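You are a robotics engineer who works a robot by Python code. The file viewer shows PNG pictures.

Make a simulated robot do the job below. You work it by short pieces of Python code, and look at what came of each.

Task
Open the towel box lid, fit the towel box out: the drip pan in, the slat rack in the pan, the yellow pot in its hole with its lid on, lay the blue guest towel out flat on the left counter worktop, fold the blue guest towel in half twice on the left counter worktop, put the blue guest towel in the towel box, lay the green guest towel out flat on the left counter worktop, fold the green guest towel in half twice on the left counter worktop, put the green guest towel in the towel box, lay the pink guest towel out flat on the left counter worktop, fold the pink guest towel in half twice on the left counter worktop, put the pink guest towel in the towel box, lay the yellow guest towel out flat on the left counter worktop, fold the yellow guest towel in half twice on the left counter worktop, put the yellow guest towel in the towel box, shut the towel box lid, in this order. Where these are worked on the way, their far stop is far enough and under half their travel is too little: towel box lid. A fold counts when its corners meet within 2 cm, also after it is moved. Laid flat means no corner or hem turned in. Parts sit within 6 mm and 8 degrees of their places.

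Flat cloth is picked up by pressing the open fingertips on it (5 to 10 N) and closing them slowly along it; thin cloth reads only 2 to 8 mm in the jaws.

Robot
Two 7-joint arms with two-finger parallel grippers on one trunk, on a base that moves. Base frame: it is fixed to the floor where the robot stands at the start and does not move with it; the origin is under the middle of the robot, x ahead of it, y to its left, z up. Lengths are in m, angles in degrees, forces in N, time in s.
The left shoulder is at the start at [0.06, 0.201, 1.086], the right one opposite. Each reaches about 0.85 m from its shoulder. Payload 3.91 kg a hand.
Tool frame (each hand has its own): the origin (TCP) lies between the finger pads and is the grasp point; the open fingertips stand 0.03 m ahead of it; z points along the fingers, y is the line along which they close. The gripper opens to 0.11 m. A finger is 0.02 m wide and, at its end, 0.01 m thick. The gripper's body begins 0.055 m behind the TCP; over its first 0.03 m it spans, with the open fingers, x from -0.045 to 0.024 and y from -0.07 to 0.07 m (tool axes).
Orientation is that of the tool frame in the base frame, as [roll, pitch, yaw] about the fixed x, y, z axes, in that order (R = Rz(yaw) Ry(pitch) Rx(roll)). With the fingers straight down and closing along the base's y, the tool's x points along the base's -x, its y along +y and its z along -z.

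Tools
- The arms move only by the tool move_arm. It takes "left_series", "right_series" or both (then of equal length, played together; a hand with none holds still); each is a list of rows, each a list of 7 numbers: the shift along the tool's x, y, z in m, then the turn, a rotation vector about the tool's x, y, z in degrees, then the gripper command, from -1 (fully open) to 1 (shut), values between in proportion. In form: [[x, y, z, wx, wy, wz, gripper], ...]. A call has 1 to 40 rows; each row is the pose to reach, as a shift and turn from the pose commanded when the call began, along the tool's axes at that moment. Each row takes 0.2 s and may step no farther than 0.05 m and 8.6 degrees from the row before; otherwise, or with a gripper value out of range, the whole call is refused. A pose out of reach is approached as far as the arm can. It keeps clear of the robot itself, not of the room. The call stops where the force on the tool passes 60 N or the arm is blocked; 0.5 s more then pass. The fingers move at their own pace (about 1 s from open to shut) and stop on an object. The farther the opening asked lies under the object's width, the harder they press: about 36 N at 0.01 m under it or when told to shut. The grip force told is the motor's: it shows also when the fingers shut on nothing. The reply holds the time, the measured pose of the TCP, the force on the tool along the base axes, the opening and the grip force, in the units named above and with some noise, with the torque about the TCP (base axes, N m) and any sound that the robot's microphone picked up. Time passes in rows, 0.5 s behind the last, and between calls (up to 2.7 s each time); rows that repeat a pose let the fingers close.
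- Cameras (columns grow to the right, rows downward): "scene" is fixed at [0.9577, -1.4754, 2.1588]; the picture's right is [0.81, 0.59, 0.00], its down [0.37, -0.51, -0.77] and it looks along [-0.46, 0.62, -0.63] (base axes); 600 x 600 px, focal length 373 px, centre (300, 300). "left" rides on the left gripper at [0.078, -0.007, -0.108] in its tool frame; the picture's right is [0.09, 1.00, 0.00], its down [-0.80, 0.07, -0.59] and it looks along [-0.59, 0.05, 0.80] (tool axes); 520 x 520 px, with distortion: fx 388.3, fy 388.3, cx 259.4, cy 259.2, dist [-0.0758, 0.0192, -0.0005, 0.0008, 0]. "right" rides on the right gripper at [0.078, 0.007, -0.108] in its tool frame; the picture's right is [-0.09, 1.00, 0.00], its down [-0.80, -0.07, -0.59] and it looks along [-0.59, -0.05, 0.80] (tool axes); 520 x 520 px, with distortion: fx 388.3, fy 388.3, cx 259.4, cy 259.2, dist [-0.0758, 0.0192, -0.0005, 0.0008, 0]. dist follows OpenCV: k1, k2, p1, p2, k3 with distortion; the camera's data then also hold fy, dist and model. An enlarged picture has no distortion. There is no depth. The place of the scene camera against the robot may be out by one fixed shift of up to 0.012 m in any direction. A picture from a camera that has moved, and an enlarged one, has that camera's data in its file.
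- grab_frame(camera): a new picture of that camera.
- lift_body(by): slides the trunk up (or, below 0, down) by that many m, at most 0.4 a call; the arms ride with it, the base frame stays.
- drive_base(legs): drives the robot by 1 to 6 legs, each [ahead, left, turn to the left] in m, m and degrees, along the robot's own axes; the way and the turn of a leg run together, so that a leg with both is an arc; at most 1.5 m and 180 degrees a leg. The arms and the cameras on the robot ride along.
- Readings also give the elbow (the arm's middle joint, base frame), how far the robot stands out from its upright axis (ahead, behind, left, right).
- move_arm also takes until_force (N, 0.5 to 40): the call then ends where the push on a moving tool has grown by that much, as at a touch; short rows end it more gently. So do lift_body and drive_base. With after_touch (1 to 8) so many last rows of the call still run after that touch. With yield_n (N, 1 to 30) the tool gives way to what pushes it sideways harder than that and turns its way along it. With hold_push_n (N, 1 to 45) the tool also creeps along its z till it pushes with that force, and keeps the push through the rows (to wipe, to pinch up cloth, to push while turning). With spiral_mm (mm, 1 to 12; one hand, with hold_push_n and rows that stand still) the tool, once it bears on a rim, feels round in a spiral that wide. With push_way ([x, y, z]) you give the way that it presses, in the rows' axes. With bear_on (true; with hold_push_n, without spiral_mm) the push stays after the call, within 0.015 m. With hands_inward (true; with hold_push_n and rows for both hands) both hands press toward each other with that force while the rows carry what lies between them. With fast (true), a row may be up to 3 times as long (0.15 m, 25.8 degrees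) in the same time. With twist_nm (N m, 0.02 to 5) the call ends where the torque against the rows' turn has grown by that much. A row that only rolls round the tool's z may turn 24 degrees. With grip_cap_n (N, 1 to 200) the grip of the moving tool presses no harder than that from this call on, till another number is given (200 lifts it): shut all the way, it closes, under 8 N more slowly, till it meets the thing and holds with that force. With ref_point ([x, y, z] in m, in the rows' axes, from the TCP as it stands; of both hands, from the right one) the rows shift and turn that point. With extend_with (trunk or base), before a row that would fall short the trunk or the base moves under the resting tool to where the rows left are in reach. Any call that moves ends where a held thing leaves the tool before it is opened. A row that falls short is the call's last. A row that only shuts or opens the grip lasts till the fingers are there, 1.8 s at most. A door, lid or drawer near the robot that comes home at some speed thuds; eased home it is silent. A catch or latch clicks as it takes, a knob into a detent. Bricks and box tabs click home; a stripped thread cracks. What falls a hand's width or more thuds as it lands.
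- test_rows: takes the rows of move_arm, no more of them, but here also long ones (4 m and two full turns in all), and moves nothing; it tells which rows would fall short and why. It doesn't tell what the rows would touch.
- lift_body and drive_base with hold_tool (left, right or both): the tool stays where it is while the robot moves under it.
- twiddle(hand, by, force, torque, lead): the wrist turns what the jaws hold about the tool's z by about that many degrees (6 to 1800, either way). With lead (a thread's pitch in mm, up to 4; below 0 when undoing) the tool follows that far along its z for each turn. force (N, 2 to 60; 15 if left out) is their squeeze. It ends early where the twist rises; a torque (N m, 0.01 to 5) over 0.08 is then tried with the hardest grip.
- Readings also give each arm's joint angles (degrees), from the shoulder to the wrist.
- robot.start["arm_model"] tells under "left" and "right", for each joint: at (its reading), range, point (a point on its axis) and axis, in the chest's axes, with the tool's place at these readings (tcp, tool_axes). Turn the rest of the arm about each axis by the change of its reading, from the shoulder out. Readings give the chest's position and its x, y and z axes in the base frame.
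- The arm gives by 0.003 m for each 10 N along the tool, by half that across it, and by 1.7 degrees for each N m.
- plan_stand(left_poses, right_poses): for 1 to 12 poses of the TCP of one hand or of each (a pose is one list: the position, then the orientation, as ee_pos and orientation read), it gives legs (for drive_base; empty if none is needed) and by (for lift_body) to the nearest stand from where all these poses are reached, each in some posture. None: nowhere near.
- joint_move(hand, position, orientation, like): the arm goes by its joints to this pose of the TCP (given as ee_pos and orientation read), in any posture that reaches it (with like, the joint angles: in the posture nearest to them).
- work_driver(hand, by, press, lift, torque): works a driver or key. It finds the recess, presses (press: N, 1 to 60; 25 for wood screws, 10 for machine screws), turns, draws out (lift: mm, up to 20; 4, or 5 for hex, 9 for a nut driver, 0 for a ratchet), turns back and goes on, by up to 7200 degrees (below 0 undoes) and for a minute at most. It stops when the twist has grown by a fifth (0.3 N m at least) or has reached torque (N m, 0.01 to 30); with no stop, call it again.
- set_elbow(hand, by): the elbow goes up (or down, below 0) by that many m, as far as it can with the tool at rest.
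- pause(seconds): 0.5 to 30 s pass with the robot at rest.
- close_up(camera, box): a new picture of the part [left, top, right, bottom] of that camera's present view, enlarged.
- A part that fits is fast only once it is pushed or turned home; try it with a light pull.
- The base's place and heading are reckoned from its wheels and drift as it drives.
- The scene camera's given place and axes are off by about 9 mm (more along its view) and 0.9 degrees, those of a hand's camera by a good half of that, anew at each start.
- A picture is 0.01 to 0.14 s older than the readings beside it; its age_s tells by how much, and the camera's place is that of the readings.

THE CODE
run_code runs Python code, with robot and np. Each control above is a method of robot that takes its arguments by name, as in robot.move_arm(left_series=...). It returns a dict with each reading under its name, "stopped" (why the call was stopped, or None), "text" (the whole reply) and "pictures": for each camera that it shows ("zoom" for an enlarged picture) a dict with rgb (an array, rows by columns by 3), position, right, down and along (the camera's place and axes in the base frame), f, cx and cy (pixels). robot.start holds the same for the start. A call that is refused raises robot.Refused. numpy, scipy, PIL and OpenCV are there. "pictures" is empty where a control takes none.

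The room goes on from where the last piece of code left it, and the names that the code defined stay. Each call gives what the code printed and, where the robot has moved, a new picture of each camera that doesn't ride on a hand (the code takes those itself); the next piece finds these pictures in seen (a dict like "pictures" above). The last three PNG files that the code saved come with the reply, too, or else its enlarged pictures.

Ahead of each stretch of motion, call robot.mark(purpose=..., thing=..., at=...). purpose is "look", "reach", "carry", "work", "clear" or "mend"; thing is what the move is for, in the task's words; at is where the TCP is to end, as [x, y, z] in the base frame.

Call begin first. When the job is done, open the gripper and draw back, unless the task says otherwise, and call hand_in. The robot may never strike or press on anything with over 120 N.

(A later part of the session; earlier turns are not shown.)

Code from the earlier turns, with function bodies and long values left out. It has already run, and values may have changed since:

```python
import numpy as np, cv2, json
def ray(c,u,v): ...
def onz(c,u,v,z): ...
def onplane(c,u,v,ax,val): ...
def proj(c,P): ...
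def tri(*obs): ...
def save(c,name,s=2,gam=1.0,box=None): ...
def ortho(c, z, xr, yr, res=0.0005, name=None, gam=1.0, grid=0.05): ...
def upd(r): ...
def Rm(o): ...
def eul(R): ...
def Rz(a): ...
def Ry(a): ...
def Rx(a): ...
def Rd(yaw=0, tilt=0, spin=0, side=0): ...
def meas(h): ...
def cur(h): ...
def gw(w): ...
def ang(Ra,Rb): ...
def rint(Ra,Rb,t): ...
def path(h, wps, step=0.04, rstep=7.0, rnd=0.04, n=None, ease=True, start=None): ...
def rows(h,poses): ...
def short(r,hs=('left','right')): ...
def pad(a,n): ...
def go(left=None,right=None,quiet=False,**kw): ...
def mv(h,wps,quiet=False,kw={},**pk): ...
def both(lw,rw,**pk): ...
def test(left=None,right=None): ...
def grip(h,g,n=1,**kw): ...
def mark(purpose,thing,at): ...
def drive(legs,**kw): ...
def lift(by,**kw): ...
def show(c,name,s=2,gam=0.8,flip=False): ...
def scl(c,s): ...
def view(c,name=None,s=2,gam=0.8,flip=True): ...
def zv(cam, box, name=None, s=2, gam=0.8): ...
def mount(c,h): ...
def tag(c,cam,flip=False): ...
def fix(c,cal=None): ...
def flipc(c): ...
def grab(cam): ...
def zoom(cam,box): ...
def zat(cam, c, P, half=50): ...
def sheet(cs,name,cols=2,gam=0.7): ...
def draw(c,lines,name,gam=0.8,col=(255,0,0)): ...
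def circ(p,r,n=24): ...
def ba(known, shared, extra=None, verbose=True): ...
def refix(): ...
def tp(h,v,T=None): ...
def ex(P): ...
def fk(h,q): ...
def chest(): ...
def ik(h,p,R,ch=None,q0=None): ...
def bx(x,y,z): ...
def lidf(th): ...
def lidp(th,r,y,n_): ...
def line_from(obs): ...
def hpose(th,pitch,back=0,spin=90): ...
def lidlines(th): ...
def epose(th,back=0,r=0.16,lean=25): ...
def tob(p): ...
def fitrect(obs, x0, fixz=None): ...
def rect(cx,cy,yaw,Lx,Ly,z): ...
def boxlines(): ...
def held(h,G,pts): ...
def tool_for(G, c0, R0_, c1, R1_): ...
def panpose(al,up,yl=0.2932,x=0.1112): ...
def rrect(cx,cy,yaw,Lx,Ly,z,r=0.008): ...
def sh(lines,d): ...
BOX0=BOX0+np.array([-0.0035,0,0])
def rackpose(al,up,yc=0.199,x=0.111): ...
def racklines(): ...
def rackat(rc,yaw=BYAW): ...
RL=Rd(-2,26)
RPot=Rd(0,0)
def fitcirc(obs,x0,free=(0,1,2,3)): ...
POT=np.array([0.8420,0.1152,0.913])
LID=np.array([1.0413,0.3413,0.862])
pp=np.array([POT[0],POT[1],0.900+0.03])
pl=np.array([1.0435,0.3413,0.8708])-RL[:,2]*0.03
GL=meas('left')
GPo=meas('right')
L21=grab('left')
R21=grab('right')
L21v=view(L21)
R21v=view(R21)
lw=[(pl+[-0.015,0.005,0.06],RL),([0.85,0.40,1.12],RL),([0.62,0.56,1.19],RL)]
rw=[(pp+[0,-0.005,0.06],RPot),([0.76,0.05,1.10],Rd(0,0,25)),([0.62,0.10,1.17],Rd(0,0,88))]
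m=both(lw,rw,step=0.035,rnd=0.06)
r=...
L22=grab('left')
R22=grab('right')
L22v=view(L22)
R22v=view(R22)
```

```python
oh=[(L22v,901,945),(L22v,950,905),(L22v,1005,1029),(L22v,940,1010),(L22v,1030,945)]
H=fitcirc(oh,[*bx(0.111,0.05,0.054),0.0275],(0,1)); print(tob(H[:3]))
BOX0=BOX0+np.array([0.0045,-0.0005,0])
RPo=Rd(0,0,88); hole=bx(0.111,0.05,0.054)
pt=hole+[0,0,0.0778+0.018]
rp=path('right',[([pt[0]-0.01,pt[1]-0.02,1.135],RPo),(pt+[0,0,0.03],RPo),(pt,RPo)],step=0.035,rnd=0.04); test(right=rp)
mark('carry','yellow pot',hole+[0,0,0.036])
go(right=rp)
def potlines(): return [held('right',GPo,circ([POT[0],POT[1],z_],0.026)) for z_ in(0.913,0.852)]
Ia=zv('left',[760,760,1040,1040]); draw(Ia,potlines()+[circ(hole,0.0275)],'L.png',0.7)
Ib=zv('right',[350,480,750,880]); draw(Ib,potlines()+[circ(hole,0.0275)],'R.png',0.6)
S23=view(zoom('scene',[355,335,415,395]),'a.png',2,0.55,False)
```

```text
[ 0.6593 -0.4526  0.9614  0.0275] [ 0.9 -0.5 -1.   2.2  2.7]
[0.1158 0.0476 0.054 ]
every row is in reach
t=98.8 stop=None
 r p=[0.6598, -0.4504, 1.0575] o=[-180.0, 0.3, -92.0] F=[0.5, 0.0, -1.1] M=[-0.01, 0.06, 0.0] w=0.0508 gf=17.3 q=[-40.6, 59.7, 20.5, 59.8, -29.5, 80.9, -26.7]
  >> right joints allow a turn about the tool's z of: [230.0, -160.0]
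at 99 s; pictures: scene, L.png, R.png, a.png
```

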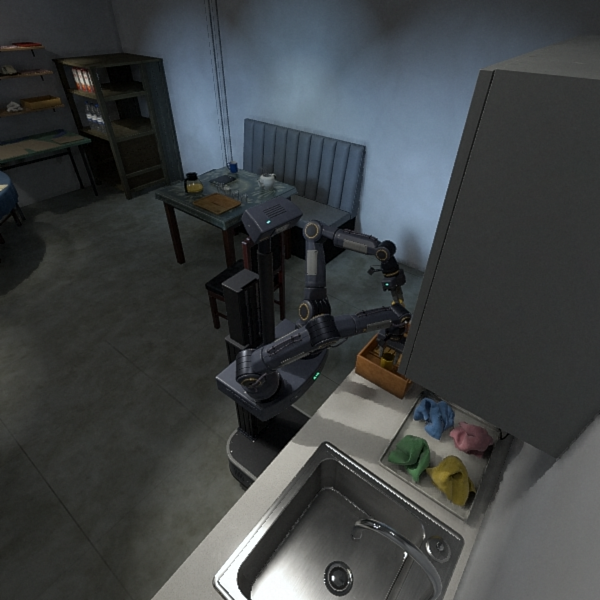

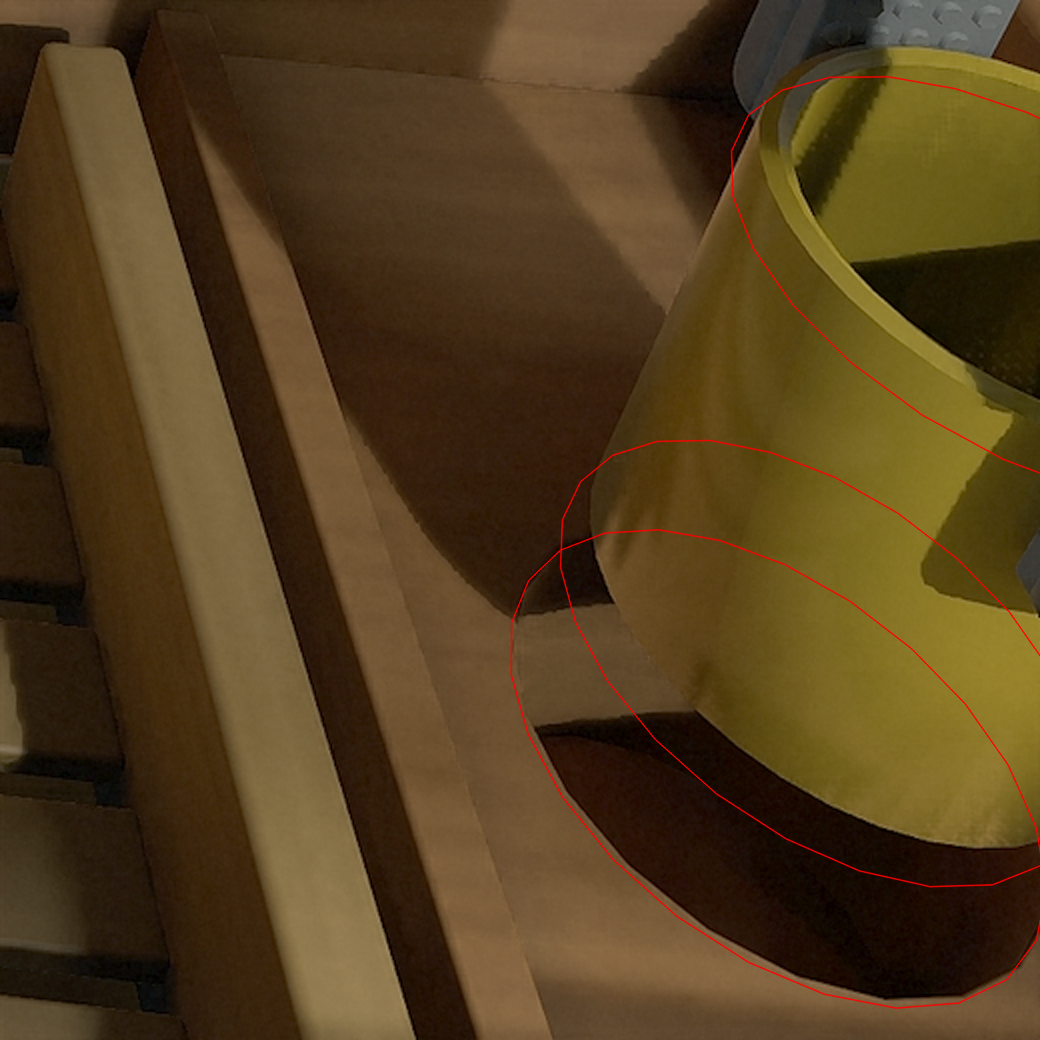

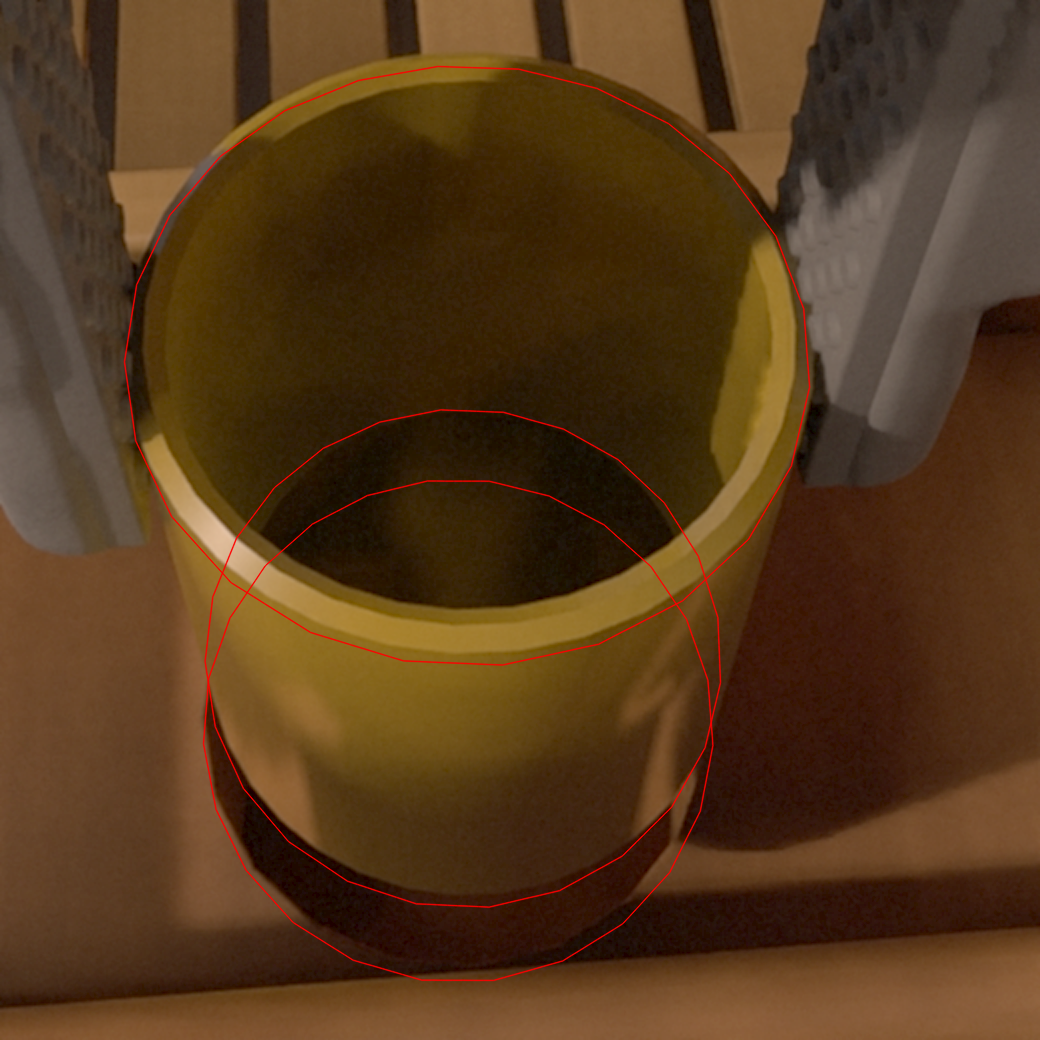

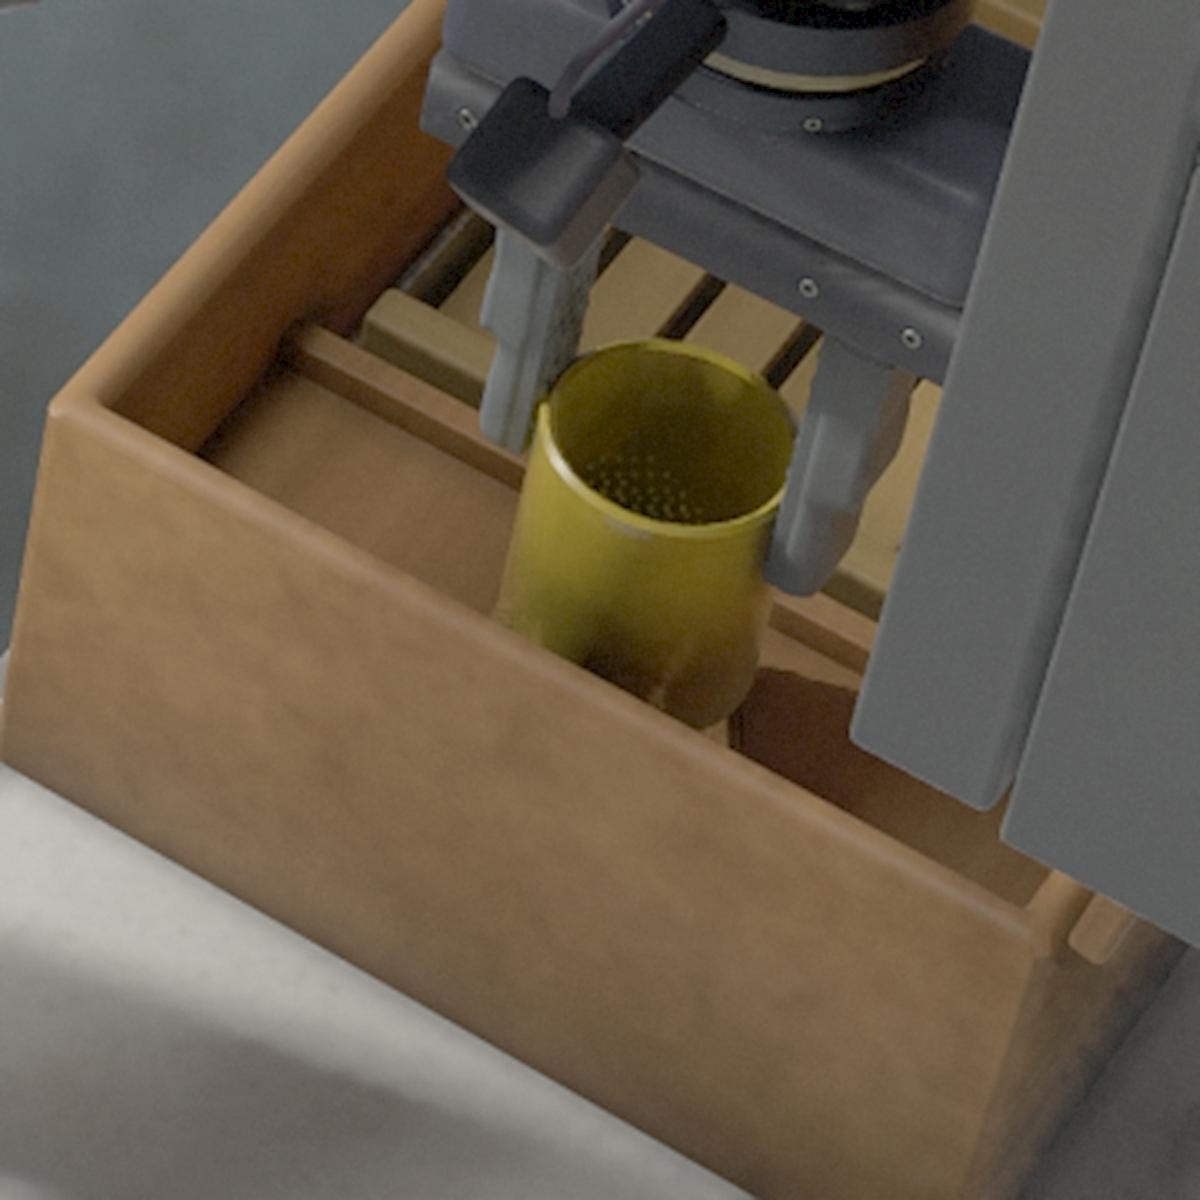

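```python
pt=pt+[-0.0016,0.0004,0]
r=go(right=[(pt-[0,0,d],RPo,1.0) for d in(0.004,0.012,0.02,0.03,0.045,0.056,0.062,0.068)],until_force=3)
print('pot bottom',tob(meas('right')[0]-[0,0,0.0778]))
Ia=zv('left',[760,760,1040,1040]); draw(Ia,potlines(),'L.png',0.7)
Ib=zv('right',[350,480,750,880],'R.png',gam=0.6)
```

```text
t=102.3 stop=stopped in row 8 (right hand): the force on the tool changed by as much as was asked; the commanded pose now lies on the row's line, as far along as the tool got
 r p=[0.6575, -0.4498, 0.9923] o=[-180.0, 0.3, -91.9] F=[-0.2, 0.8, 0.1] M=[0.01, 0.0, -0.01] w=0.0508 gf=17.0 q=[-39.1, 63.1, 18.9, 66.0, -31.0, 71.6, -24.8]
  >> right joints allow a turn about the tool's z of: [240.0, -160.0] | stopped in row 8 (right hand): the force on the tool changed by as much as was asked; the commanded pose now lies on the row's line, as far along as the tool got
pot bottom [0.1093 0.0506 0.0071]
at 102 s; pictures: scene, L.png, R.png
```

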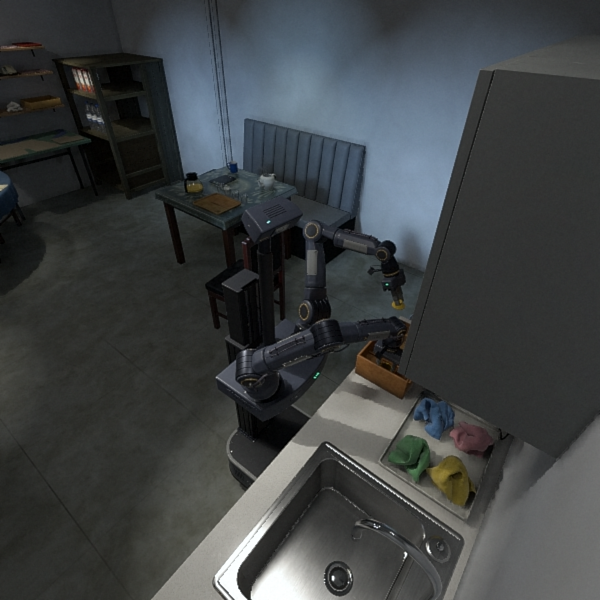

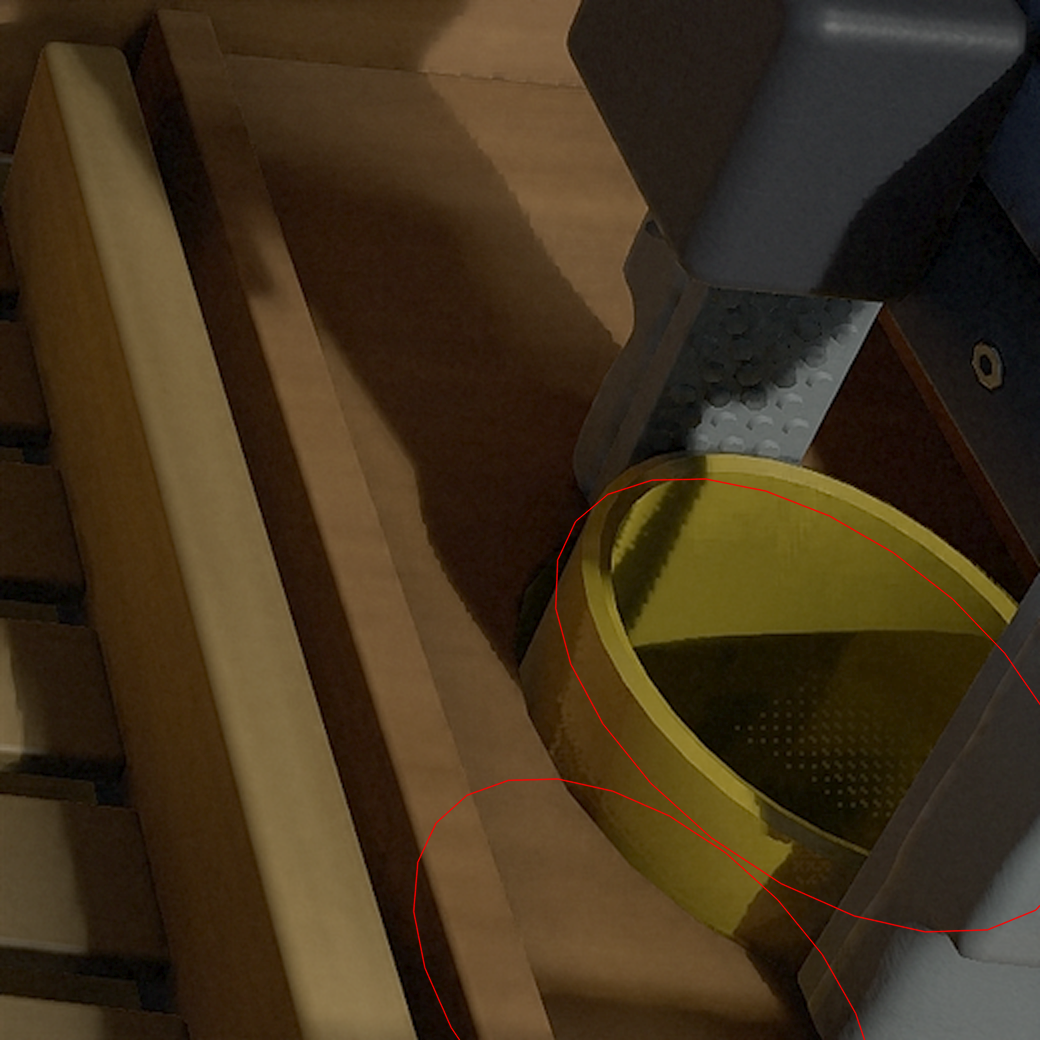

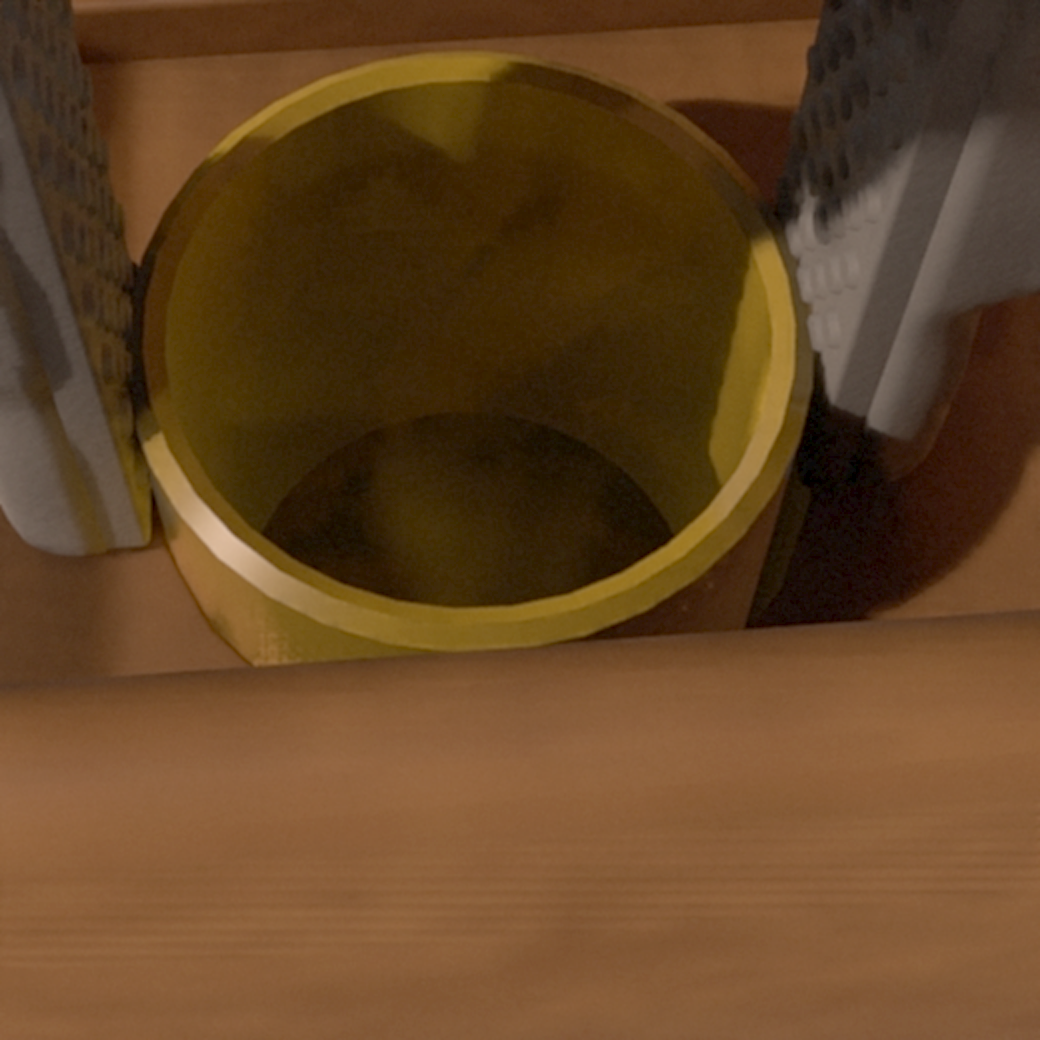

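```python
pR_,RR_=meas('right'); POT1=np.array([pR_[0],pR_[1],pR_[2]-0.0168])
mark('clear','yellow pot',[0.66,-0.62,1.17])
go(right=[(pR_+[0,0,0.001],RR_,gw(0.068))]*2,quiet=True)
def lidpose(up,d=(0,0)): return GL[0]+(POT1+[d[0],d[1],0.003+up]-LID),GL[1]
rp=path('right',[(pR_+[0,0,0.075],RR_,gw(0.075)),([0.66,-0.53,1.16],RR_,gw(0.09)),([0.665,-0.615,1.20],Rd(88,8),gw(0.1))],step=0.035)
lp=path('left',[(lidpose(0.12)[0]+[0,0.02,0],GL[1]),lidpose(0.022)],step=0.03,rnd=0.06)
lp=[(*cur('left'),1.0)]*6+lp
test(left=lp,right=rp)
mark('carry','yellow pot lid',lidpose(0)[0])
go(left=lp,right=rp)
def lidl(): return [held('left',GL,circ(LID+[0,0,z_],0.0269)) for z_ in(0,-0.003)]
Ja=zv('left',[350,540,710,900]); draw(Ja,lidl()+[circ(POT1,0.026)],'L.png',0.7)
R24=grab('right');R24v=view(R24,'R.png',gam=0.7)
S24=view(zoom('scene',[355,330,415,390]),'a.png',2,0.55,False)
```

```text
every row is in reach
t=106.6 stop=None
 l p=[0.6469, -0.4508, 1.0403] o=[-179.9, 26.4, 178.0] F=[0.1, 0.2, -1.0] M=[-0.02, -0.01, -0.01] w=0.0220 gf=21.4 q=[-23.4, 5.0, -12.3, 127.0, -44.2, 32.0, 41.3]
 r p=[0.6649, -0.6151, 1.2008] o=[-179.9, 7.9, -91.9] F=[0.1, 0.2, -0.1] M=[-0.02, 0.01, 0.0] w=0.0990 gf=0.1 q=[-25.0, 32.1, 23.4, 70.9, -20.7, 88.3, -41.7]
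  >> left joints allow a turn about the tool's z of: [210.0, -130.0] | right joints allow a turn about the tool's z of: [230.0, -150.0]
at 107 s; pictures: scene, L.png, R.png, a.png
```

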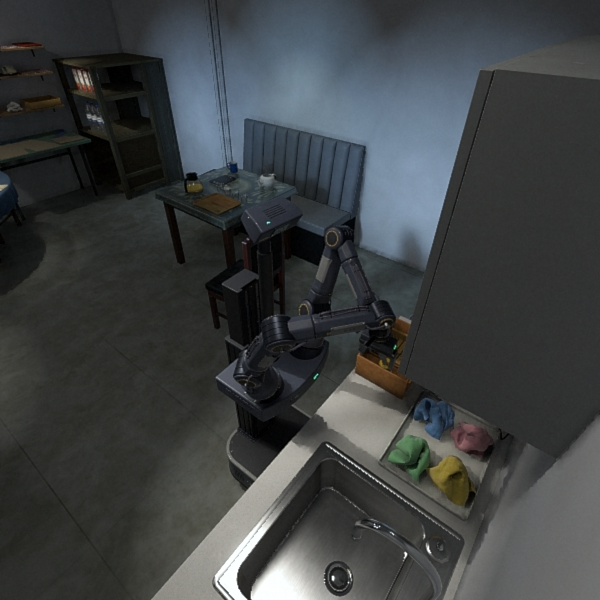

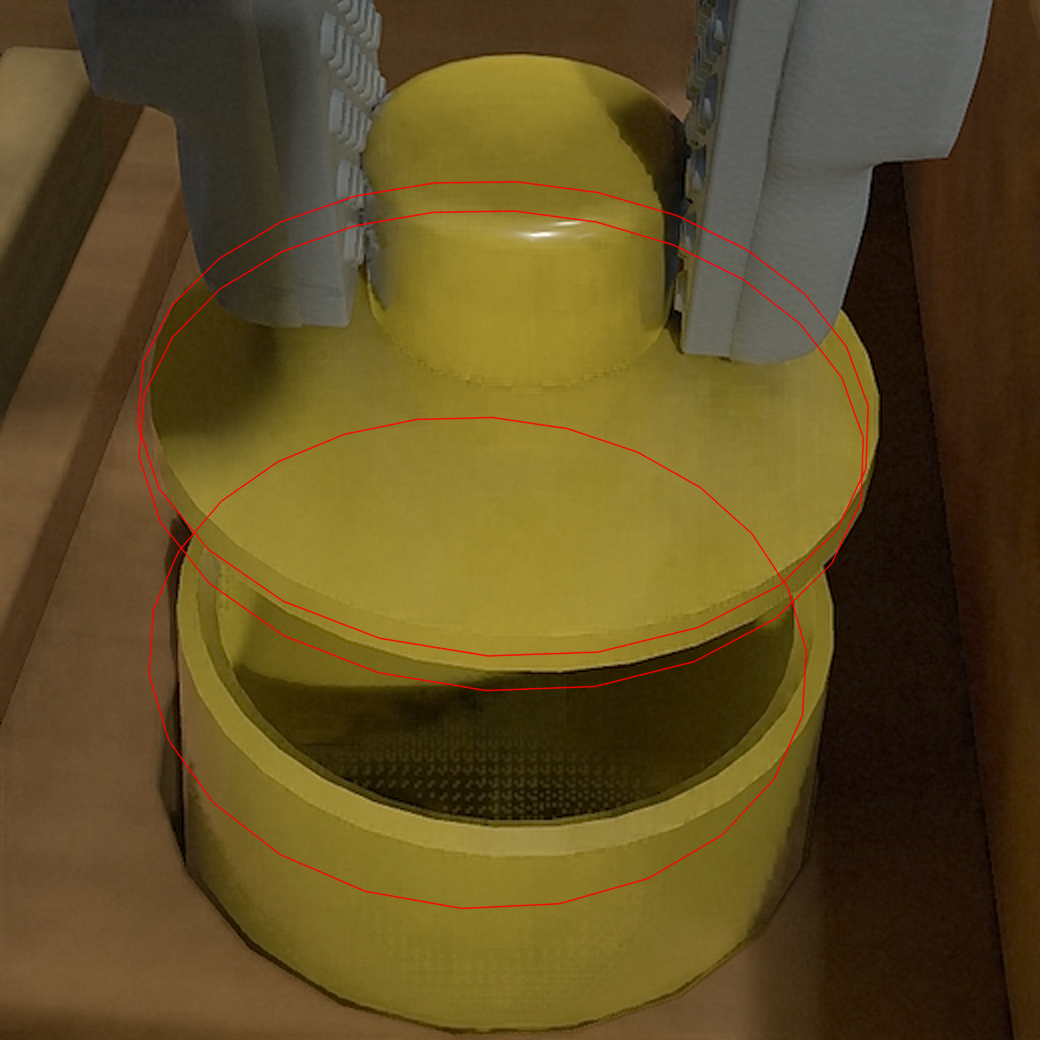

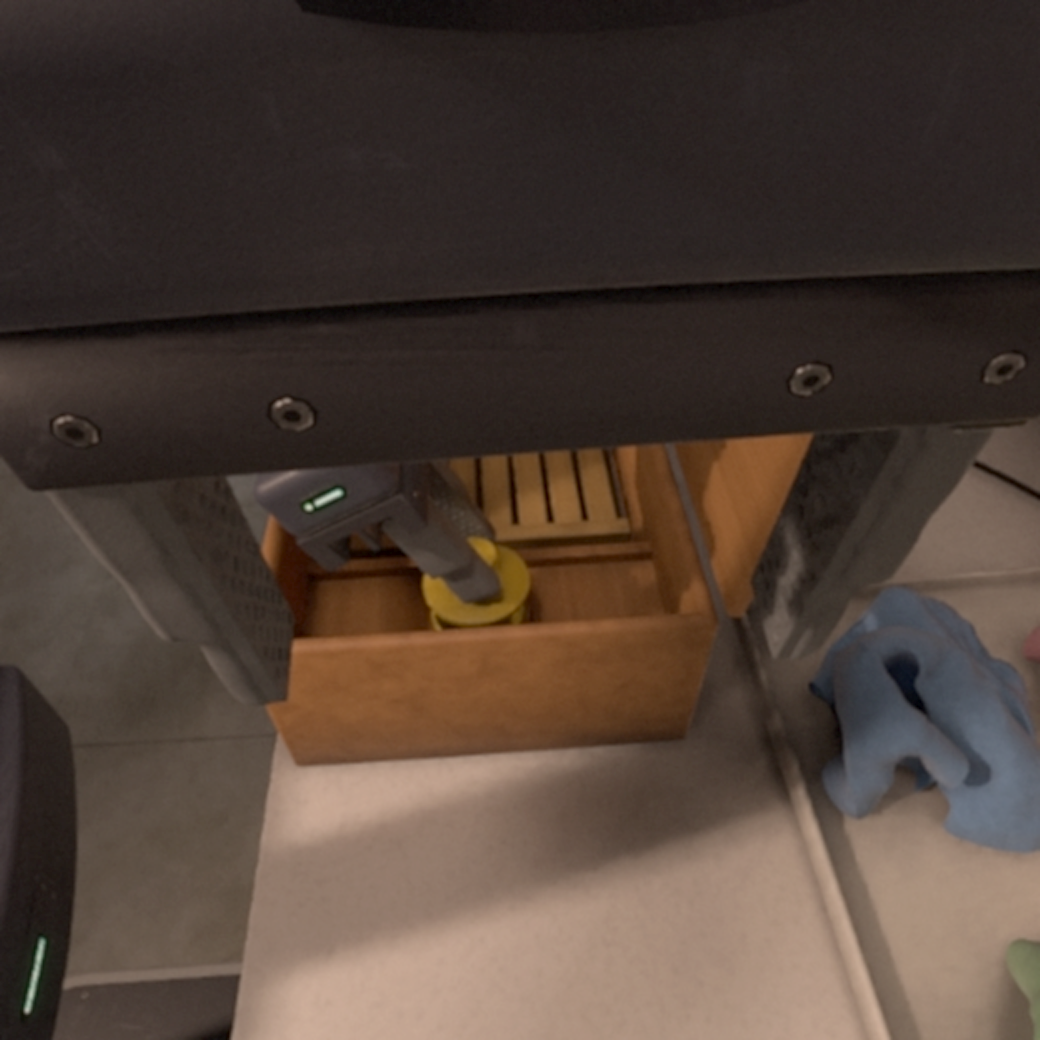

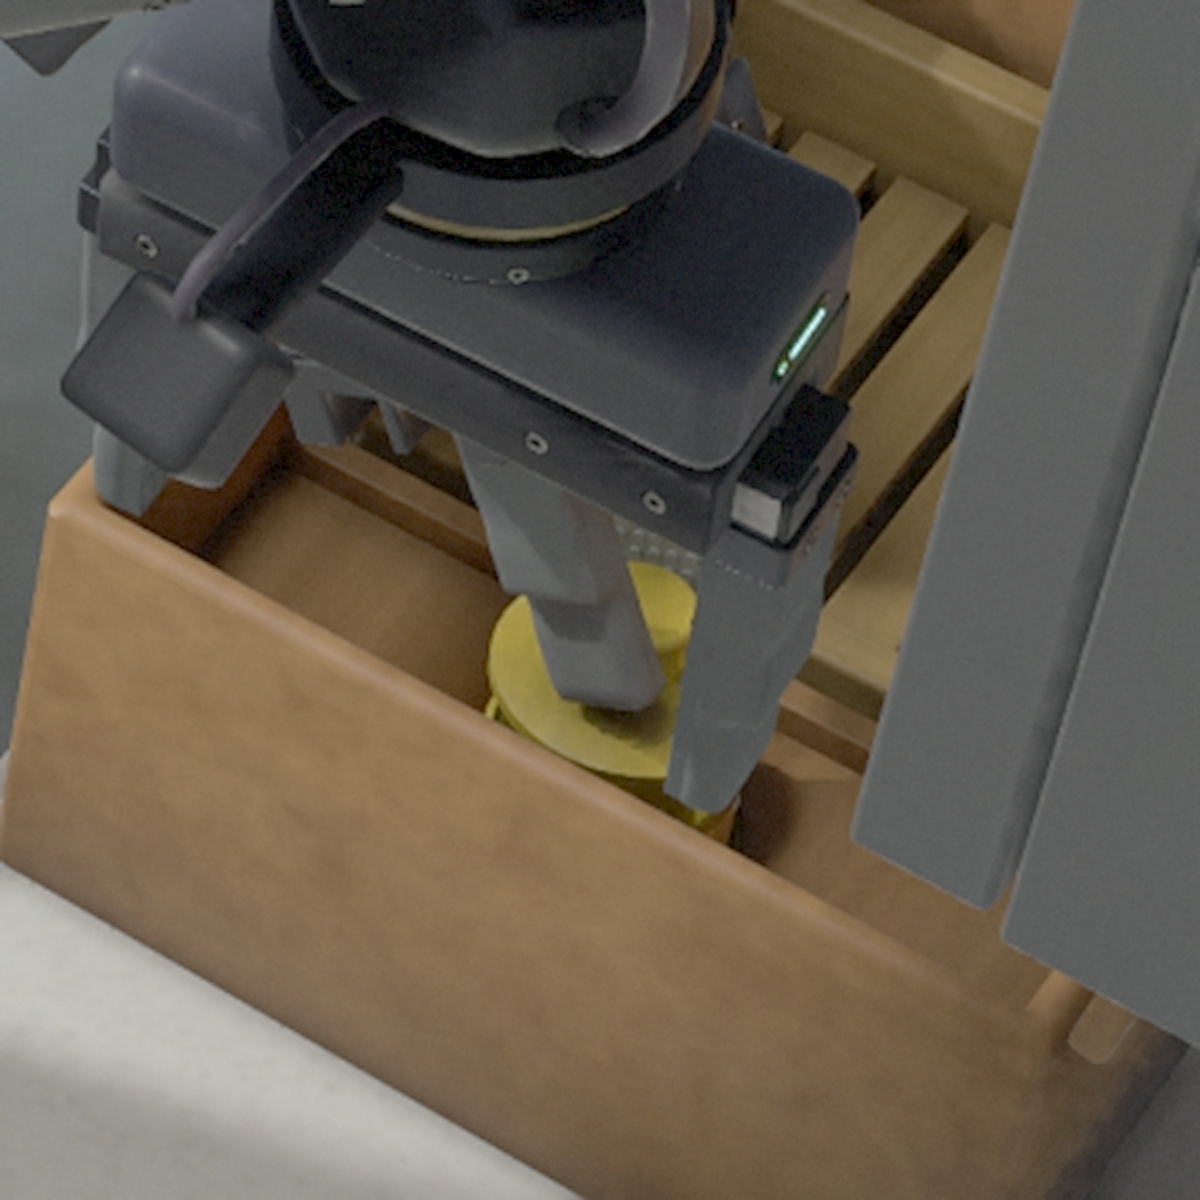

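```python
Jb=zv('right',[390,500,570,680],'a.png',gam=0.6)
ol=[(Ja,150,400),(Ja,879,420),(Ja,530,638),(Ja,250,552),(Ja,780,575),(Ja,185,290),(Ja,842,315)]
opp=[(Ja,177,605),(Ja,834,630),(Ja,520,857),(Ja,270,775),(Ja,740,790),(Ja,190,540),(Ja,826,567)]
zl=held('left',GL,[LID])[0]; print(zl,POT1)
for dz in(-0.002,0,0.002): fitcirc(ol,[*zl[:2],zl[2]+dz,0.027],(0,1,3))
for dz in(-0.002,0,0.002,0.004): fitcirc(opp,[*POT1[:2],POT1[2]+dz,0.026],(0,1,3))
```

```text
[ 0.6572 -0.4507  1.0005] [ 0.6575 -0.4498  0.9755]
[ 0.6614 -0.4515  0.9985  0.0275] [ 0.   0.   0.  -0.1  0.   0.  -0. ]
[ 0.6589 -0.4515  1.0005  0.027 ] [ 0.   0.   0.  -0.1  0.   0.  -0. ]
[ 0.6564 -0.4515  1.0025  0.0265] [ 0.   0.   0.  -0.1  0.   0.  -0. ]
[ 0.6648 -0.4519  0.9735  0.027 ] [ 0.  -0.1  0.1  0.1 -0.2 -0.1  0.2]
[ 0.6627 -0.4519  0.9755  0.0266] [ 0.  -0.1  0.1  0.1 -0.2 -0.1  0.2]
[ 0.6606 -0.4518  0.9775  0.0262] [ 0.  -0.1  0.1  0.1 -0.2 -0.1  0.1]
[ 0.6585 -0.4518  0.9795  0.0258] [ 0.  -0.1  0.1  0.1 -0.2 -0.1  0.1]
at 107 s; pictures: a.png
```

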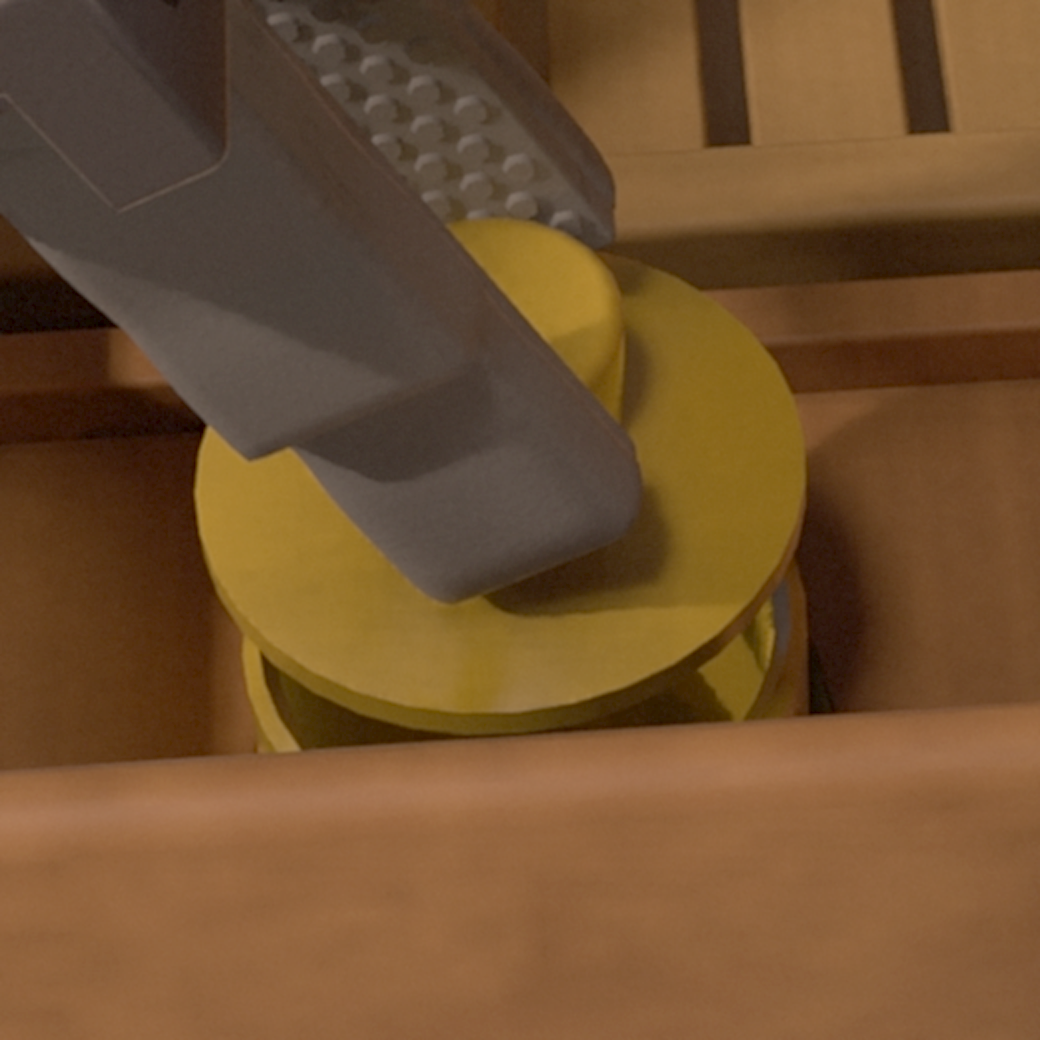

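```python
cl=fitcirc(ol+[(Jb,195,480),(Jb,805,470),(Jb,480,713),(Jb,700,290),(Jb,270,635),(Jb,720,635)],[*zl,0.027])
cp_=fitcirc(opp+[(Jb,243,670),(Jb,806,615),(Jb,262,745),(Jb,785,700)],[*POT1,0.026])
print('right only',fitcirc([(Jb,195,480),(Jb,805,470),(Jb,480,713),(Jb,700,290),(Jb,270,635),(Jb,720,635)],cl,(0,1)),fitcirc([(Jb,243,670),(Jb,806,615),(Jb,262,745),(Jb,785,700)],cp_,(0,1)))
d=cp_[:3]-cl[:3]; print(d)
```

```text
[ 0.6576 -0.4509  1.0024  0.0267] [-0.5  0.5  0.9  0.1  1.  -1.  -0.  -0.   0.2 -0.9  1.2 -1.1 -0.3]
[ 0.6583 -0.4518  0.9798  0.0257] [ 0.   0.1  0.2  0.1 -0.  -0.1  0.3 -0.3  0.5 -0.2 -0.7]
[ 0.658  -0.4498  1.0024  0.0267] [ 0.3 -0.1  0.1  0.2 -0.2  0.2]
[ 0.6584 -0.4507  0.9798  0.0257] [-0.2  0.4  0.3 -0.3]
right only [ 0.658  -0.4498  1.0024  0.0267] [ 0.6584 -0.4507  0.9798  0.0257]
[ 0.0007 -0.0009 -0.0226]
at 107 s; pictures: none, as the robot has not moved
```

```python
p0,R0_=cur('left'); p0=p0+[0.0007,-0.0006,0]
r=go(left=[(p0-[0,0,d],R0_,1.0) for d in(0.003,0.008,0.013,0.017,0.021,0.025)],until_force=4)
print('down',(p0-meas('left')[0]))
Ja=zv('left',[350,540,710,900],'L.png',gam=0.7)
```

```text
t=108.4 stop=stopped in row 6 (left hand): the force on the tool changed by as much as was asked; the commanded pose now lies on the row's line, as far along as the tool got
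 l p=[0.6486, -0.4511, 1.0208] o=[-179.9, 26.4, 178.1] F=[0.2, 0.1, -1.0] M=[-0.01, -0.01, 0.01] w=0.0223 gf=21.0 q=[-22.9, 7.9, -13.6, 128.3, -48.0, 27.8, 45.0]
  >> left joints allow a turn about the tool's z of: [220.0, -130.0] | stopped in row 6 (left hand): the force on the tool changed by as much as was asked; the commanded pose now lies on the row's line, as far along as the tool got
down [-0.0006  0.0005  0.0195]
at 108 s; pictures: scene, L.png
```

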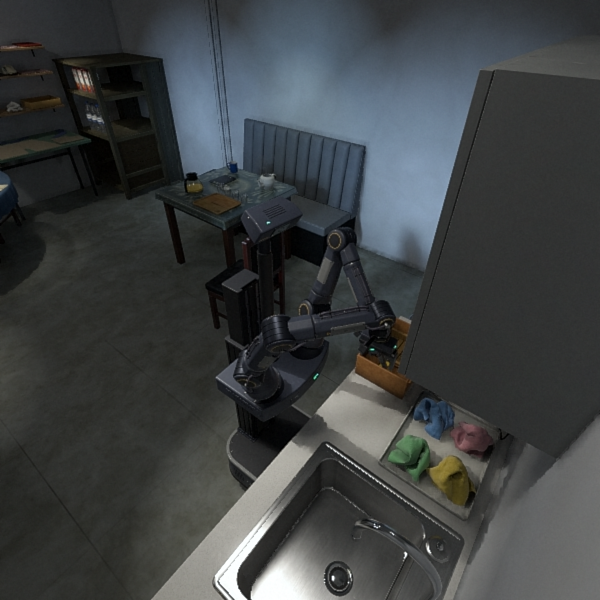

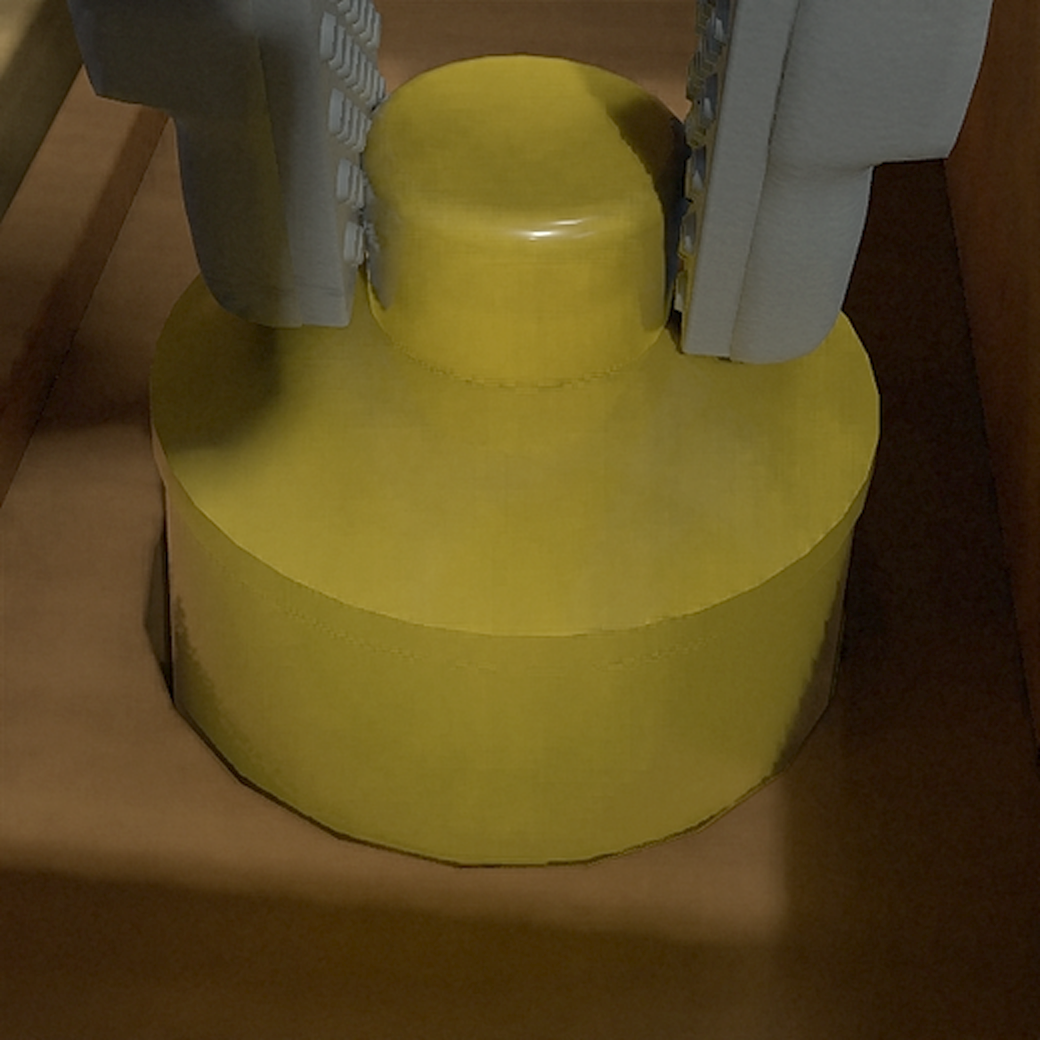

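```python
p0,R0_=meas('left')
mark('clear','yellow pot lid',[0.62,-0.54,1.2])
go(left=[(p0+[0,0,0.0015],R0_,gw(0.04))]*2,quiet=True,grip_cap_n=200)
lw=[(p0+[-0.015,0,0.08],R0_,gw(0.06)),([0.66,-0.545,1.19],Rd(-8,14),gw(0.1))]
rw=[([0.70,-0.80,1.17],Rd(45,6),gw(0.1))]
m=both(lw,rw,step=0.035); test(**m)
mark('reach','blue guest towel',[0.66,-0.545,1.19])
go(**m,grip_cap_n=200)
L25=grab('left');R25=grab('right');L25v=view(L25,'L.png');R25v=view(R25,'R.png',gam=0.7)
S25=view(zoom('scene',[385,380,505,500]),'a.png',2,0.6,False)
```

```text
every row is in reach
t=112.0 stop=None
 l p=[0.6599, -0.5454, 1.1895] o=[179.9, 13.8, 171.9] F=[0.1, 0.2, -0.5] M=[-0.02, 0.01, 0.0] w=0.1001 gf=0.1 q=[-32.5, 11.4, -1.1, 93.2, -23.7, 74.2, 29.1]
 r p=[0.6996, -0.8007, 1.1707] o=[179.9, 6.1, -135.1] F=[0.0, -0.1, 0.0] M=[0.01, 0.01, 0.01] w=0.0990 gf=0.0 q=[-10.6, 19.4, 10.4, 81.6, -19.7, 81.3, -23.7]
  >> left joints allow a turn about the tool's z of: [200.0, -150.0] | right joints allow a turn about the tool's z of: [210.0, -160.0]
at 112 s; pictures: scene, L.png, R.png, a.png
```

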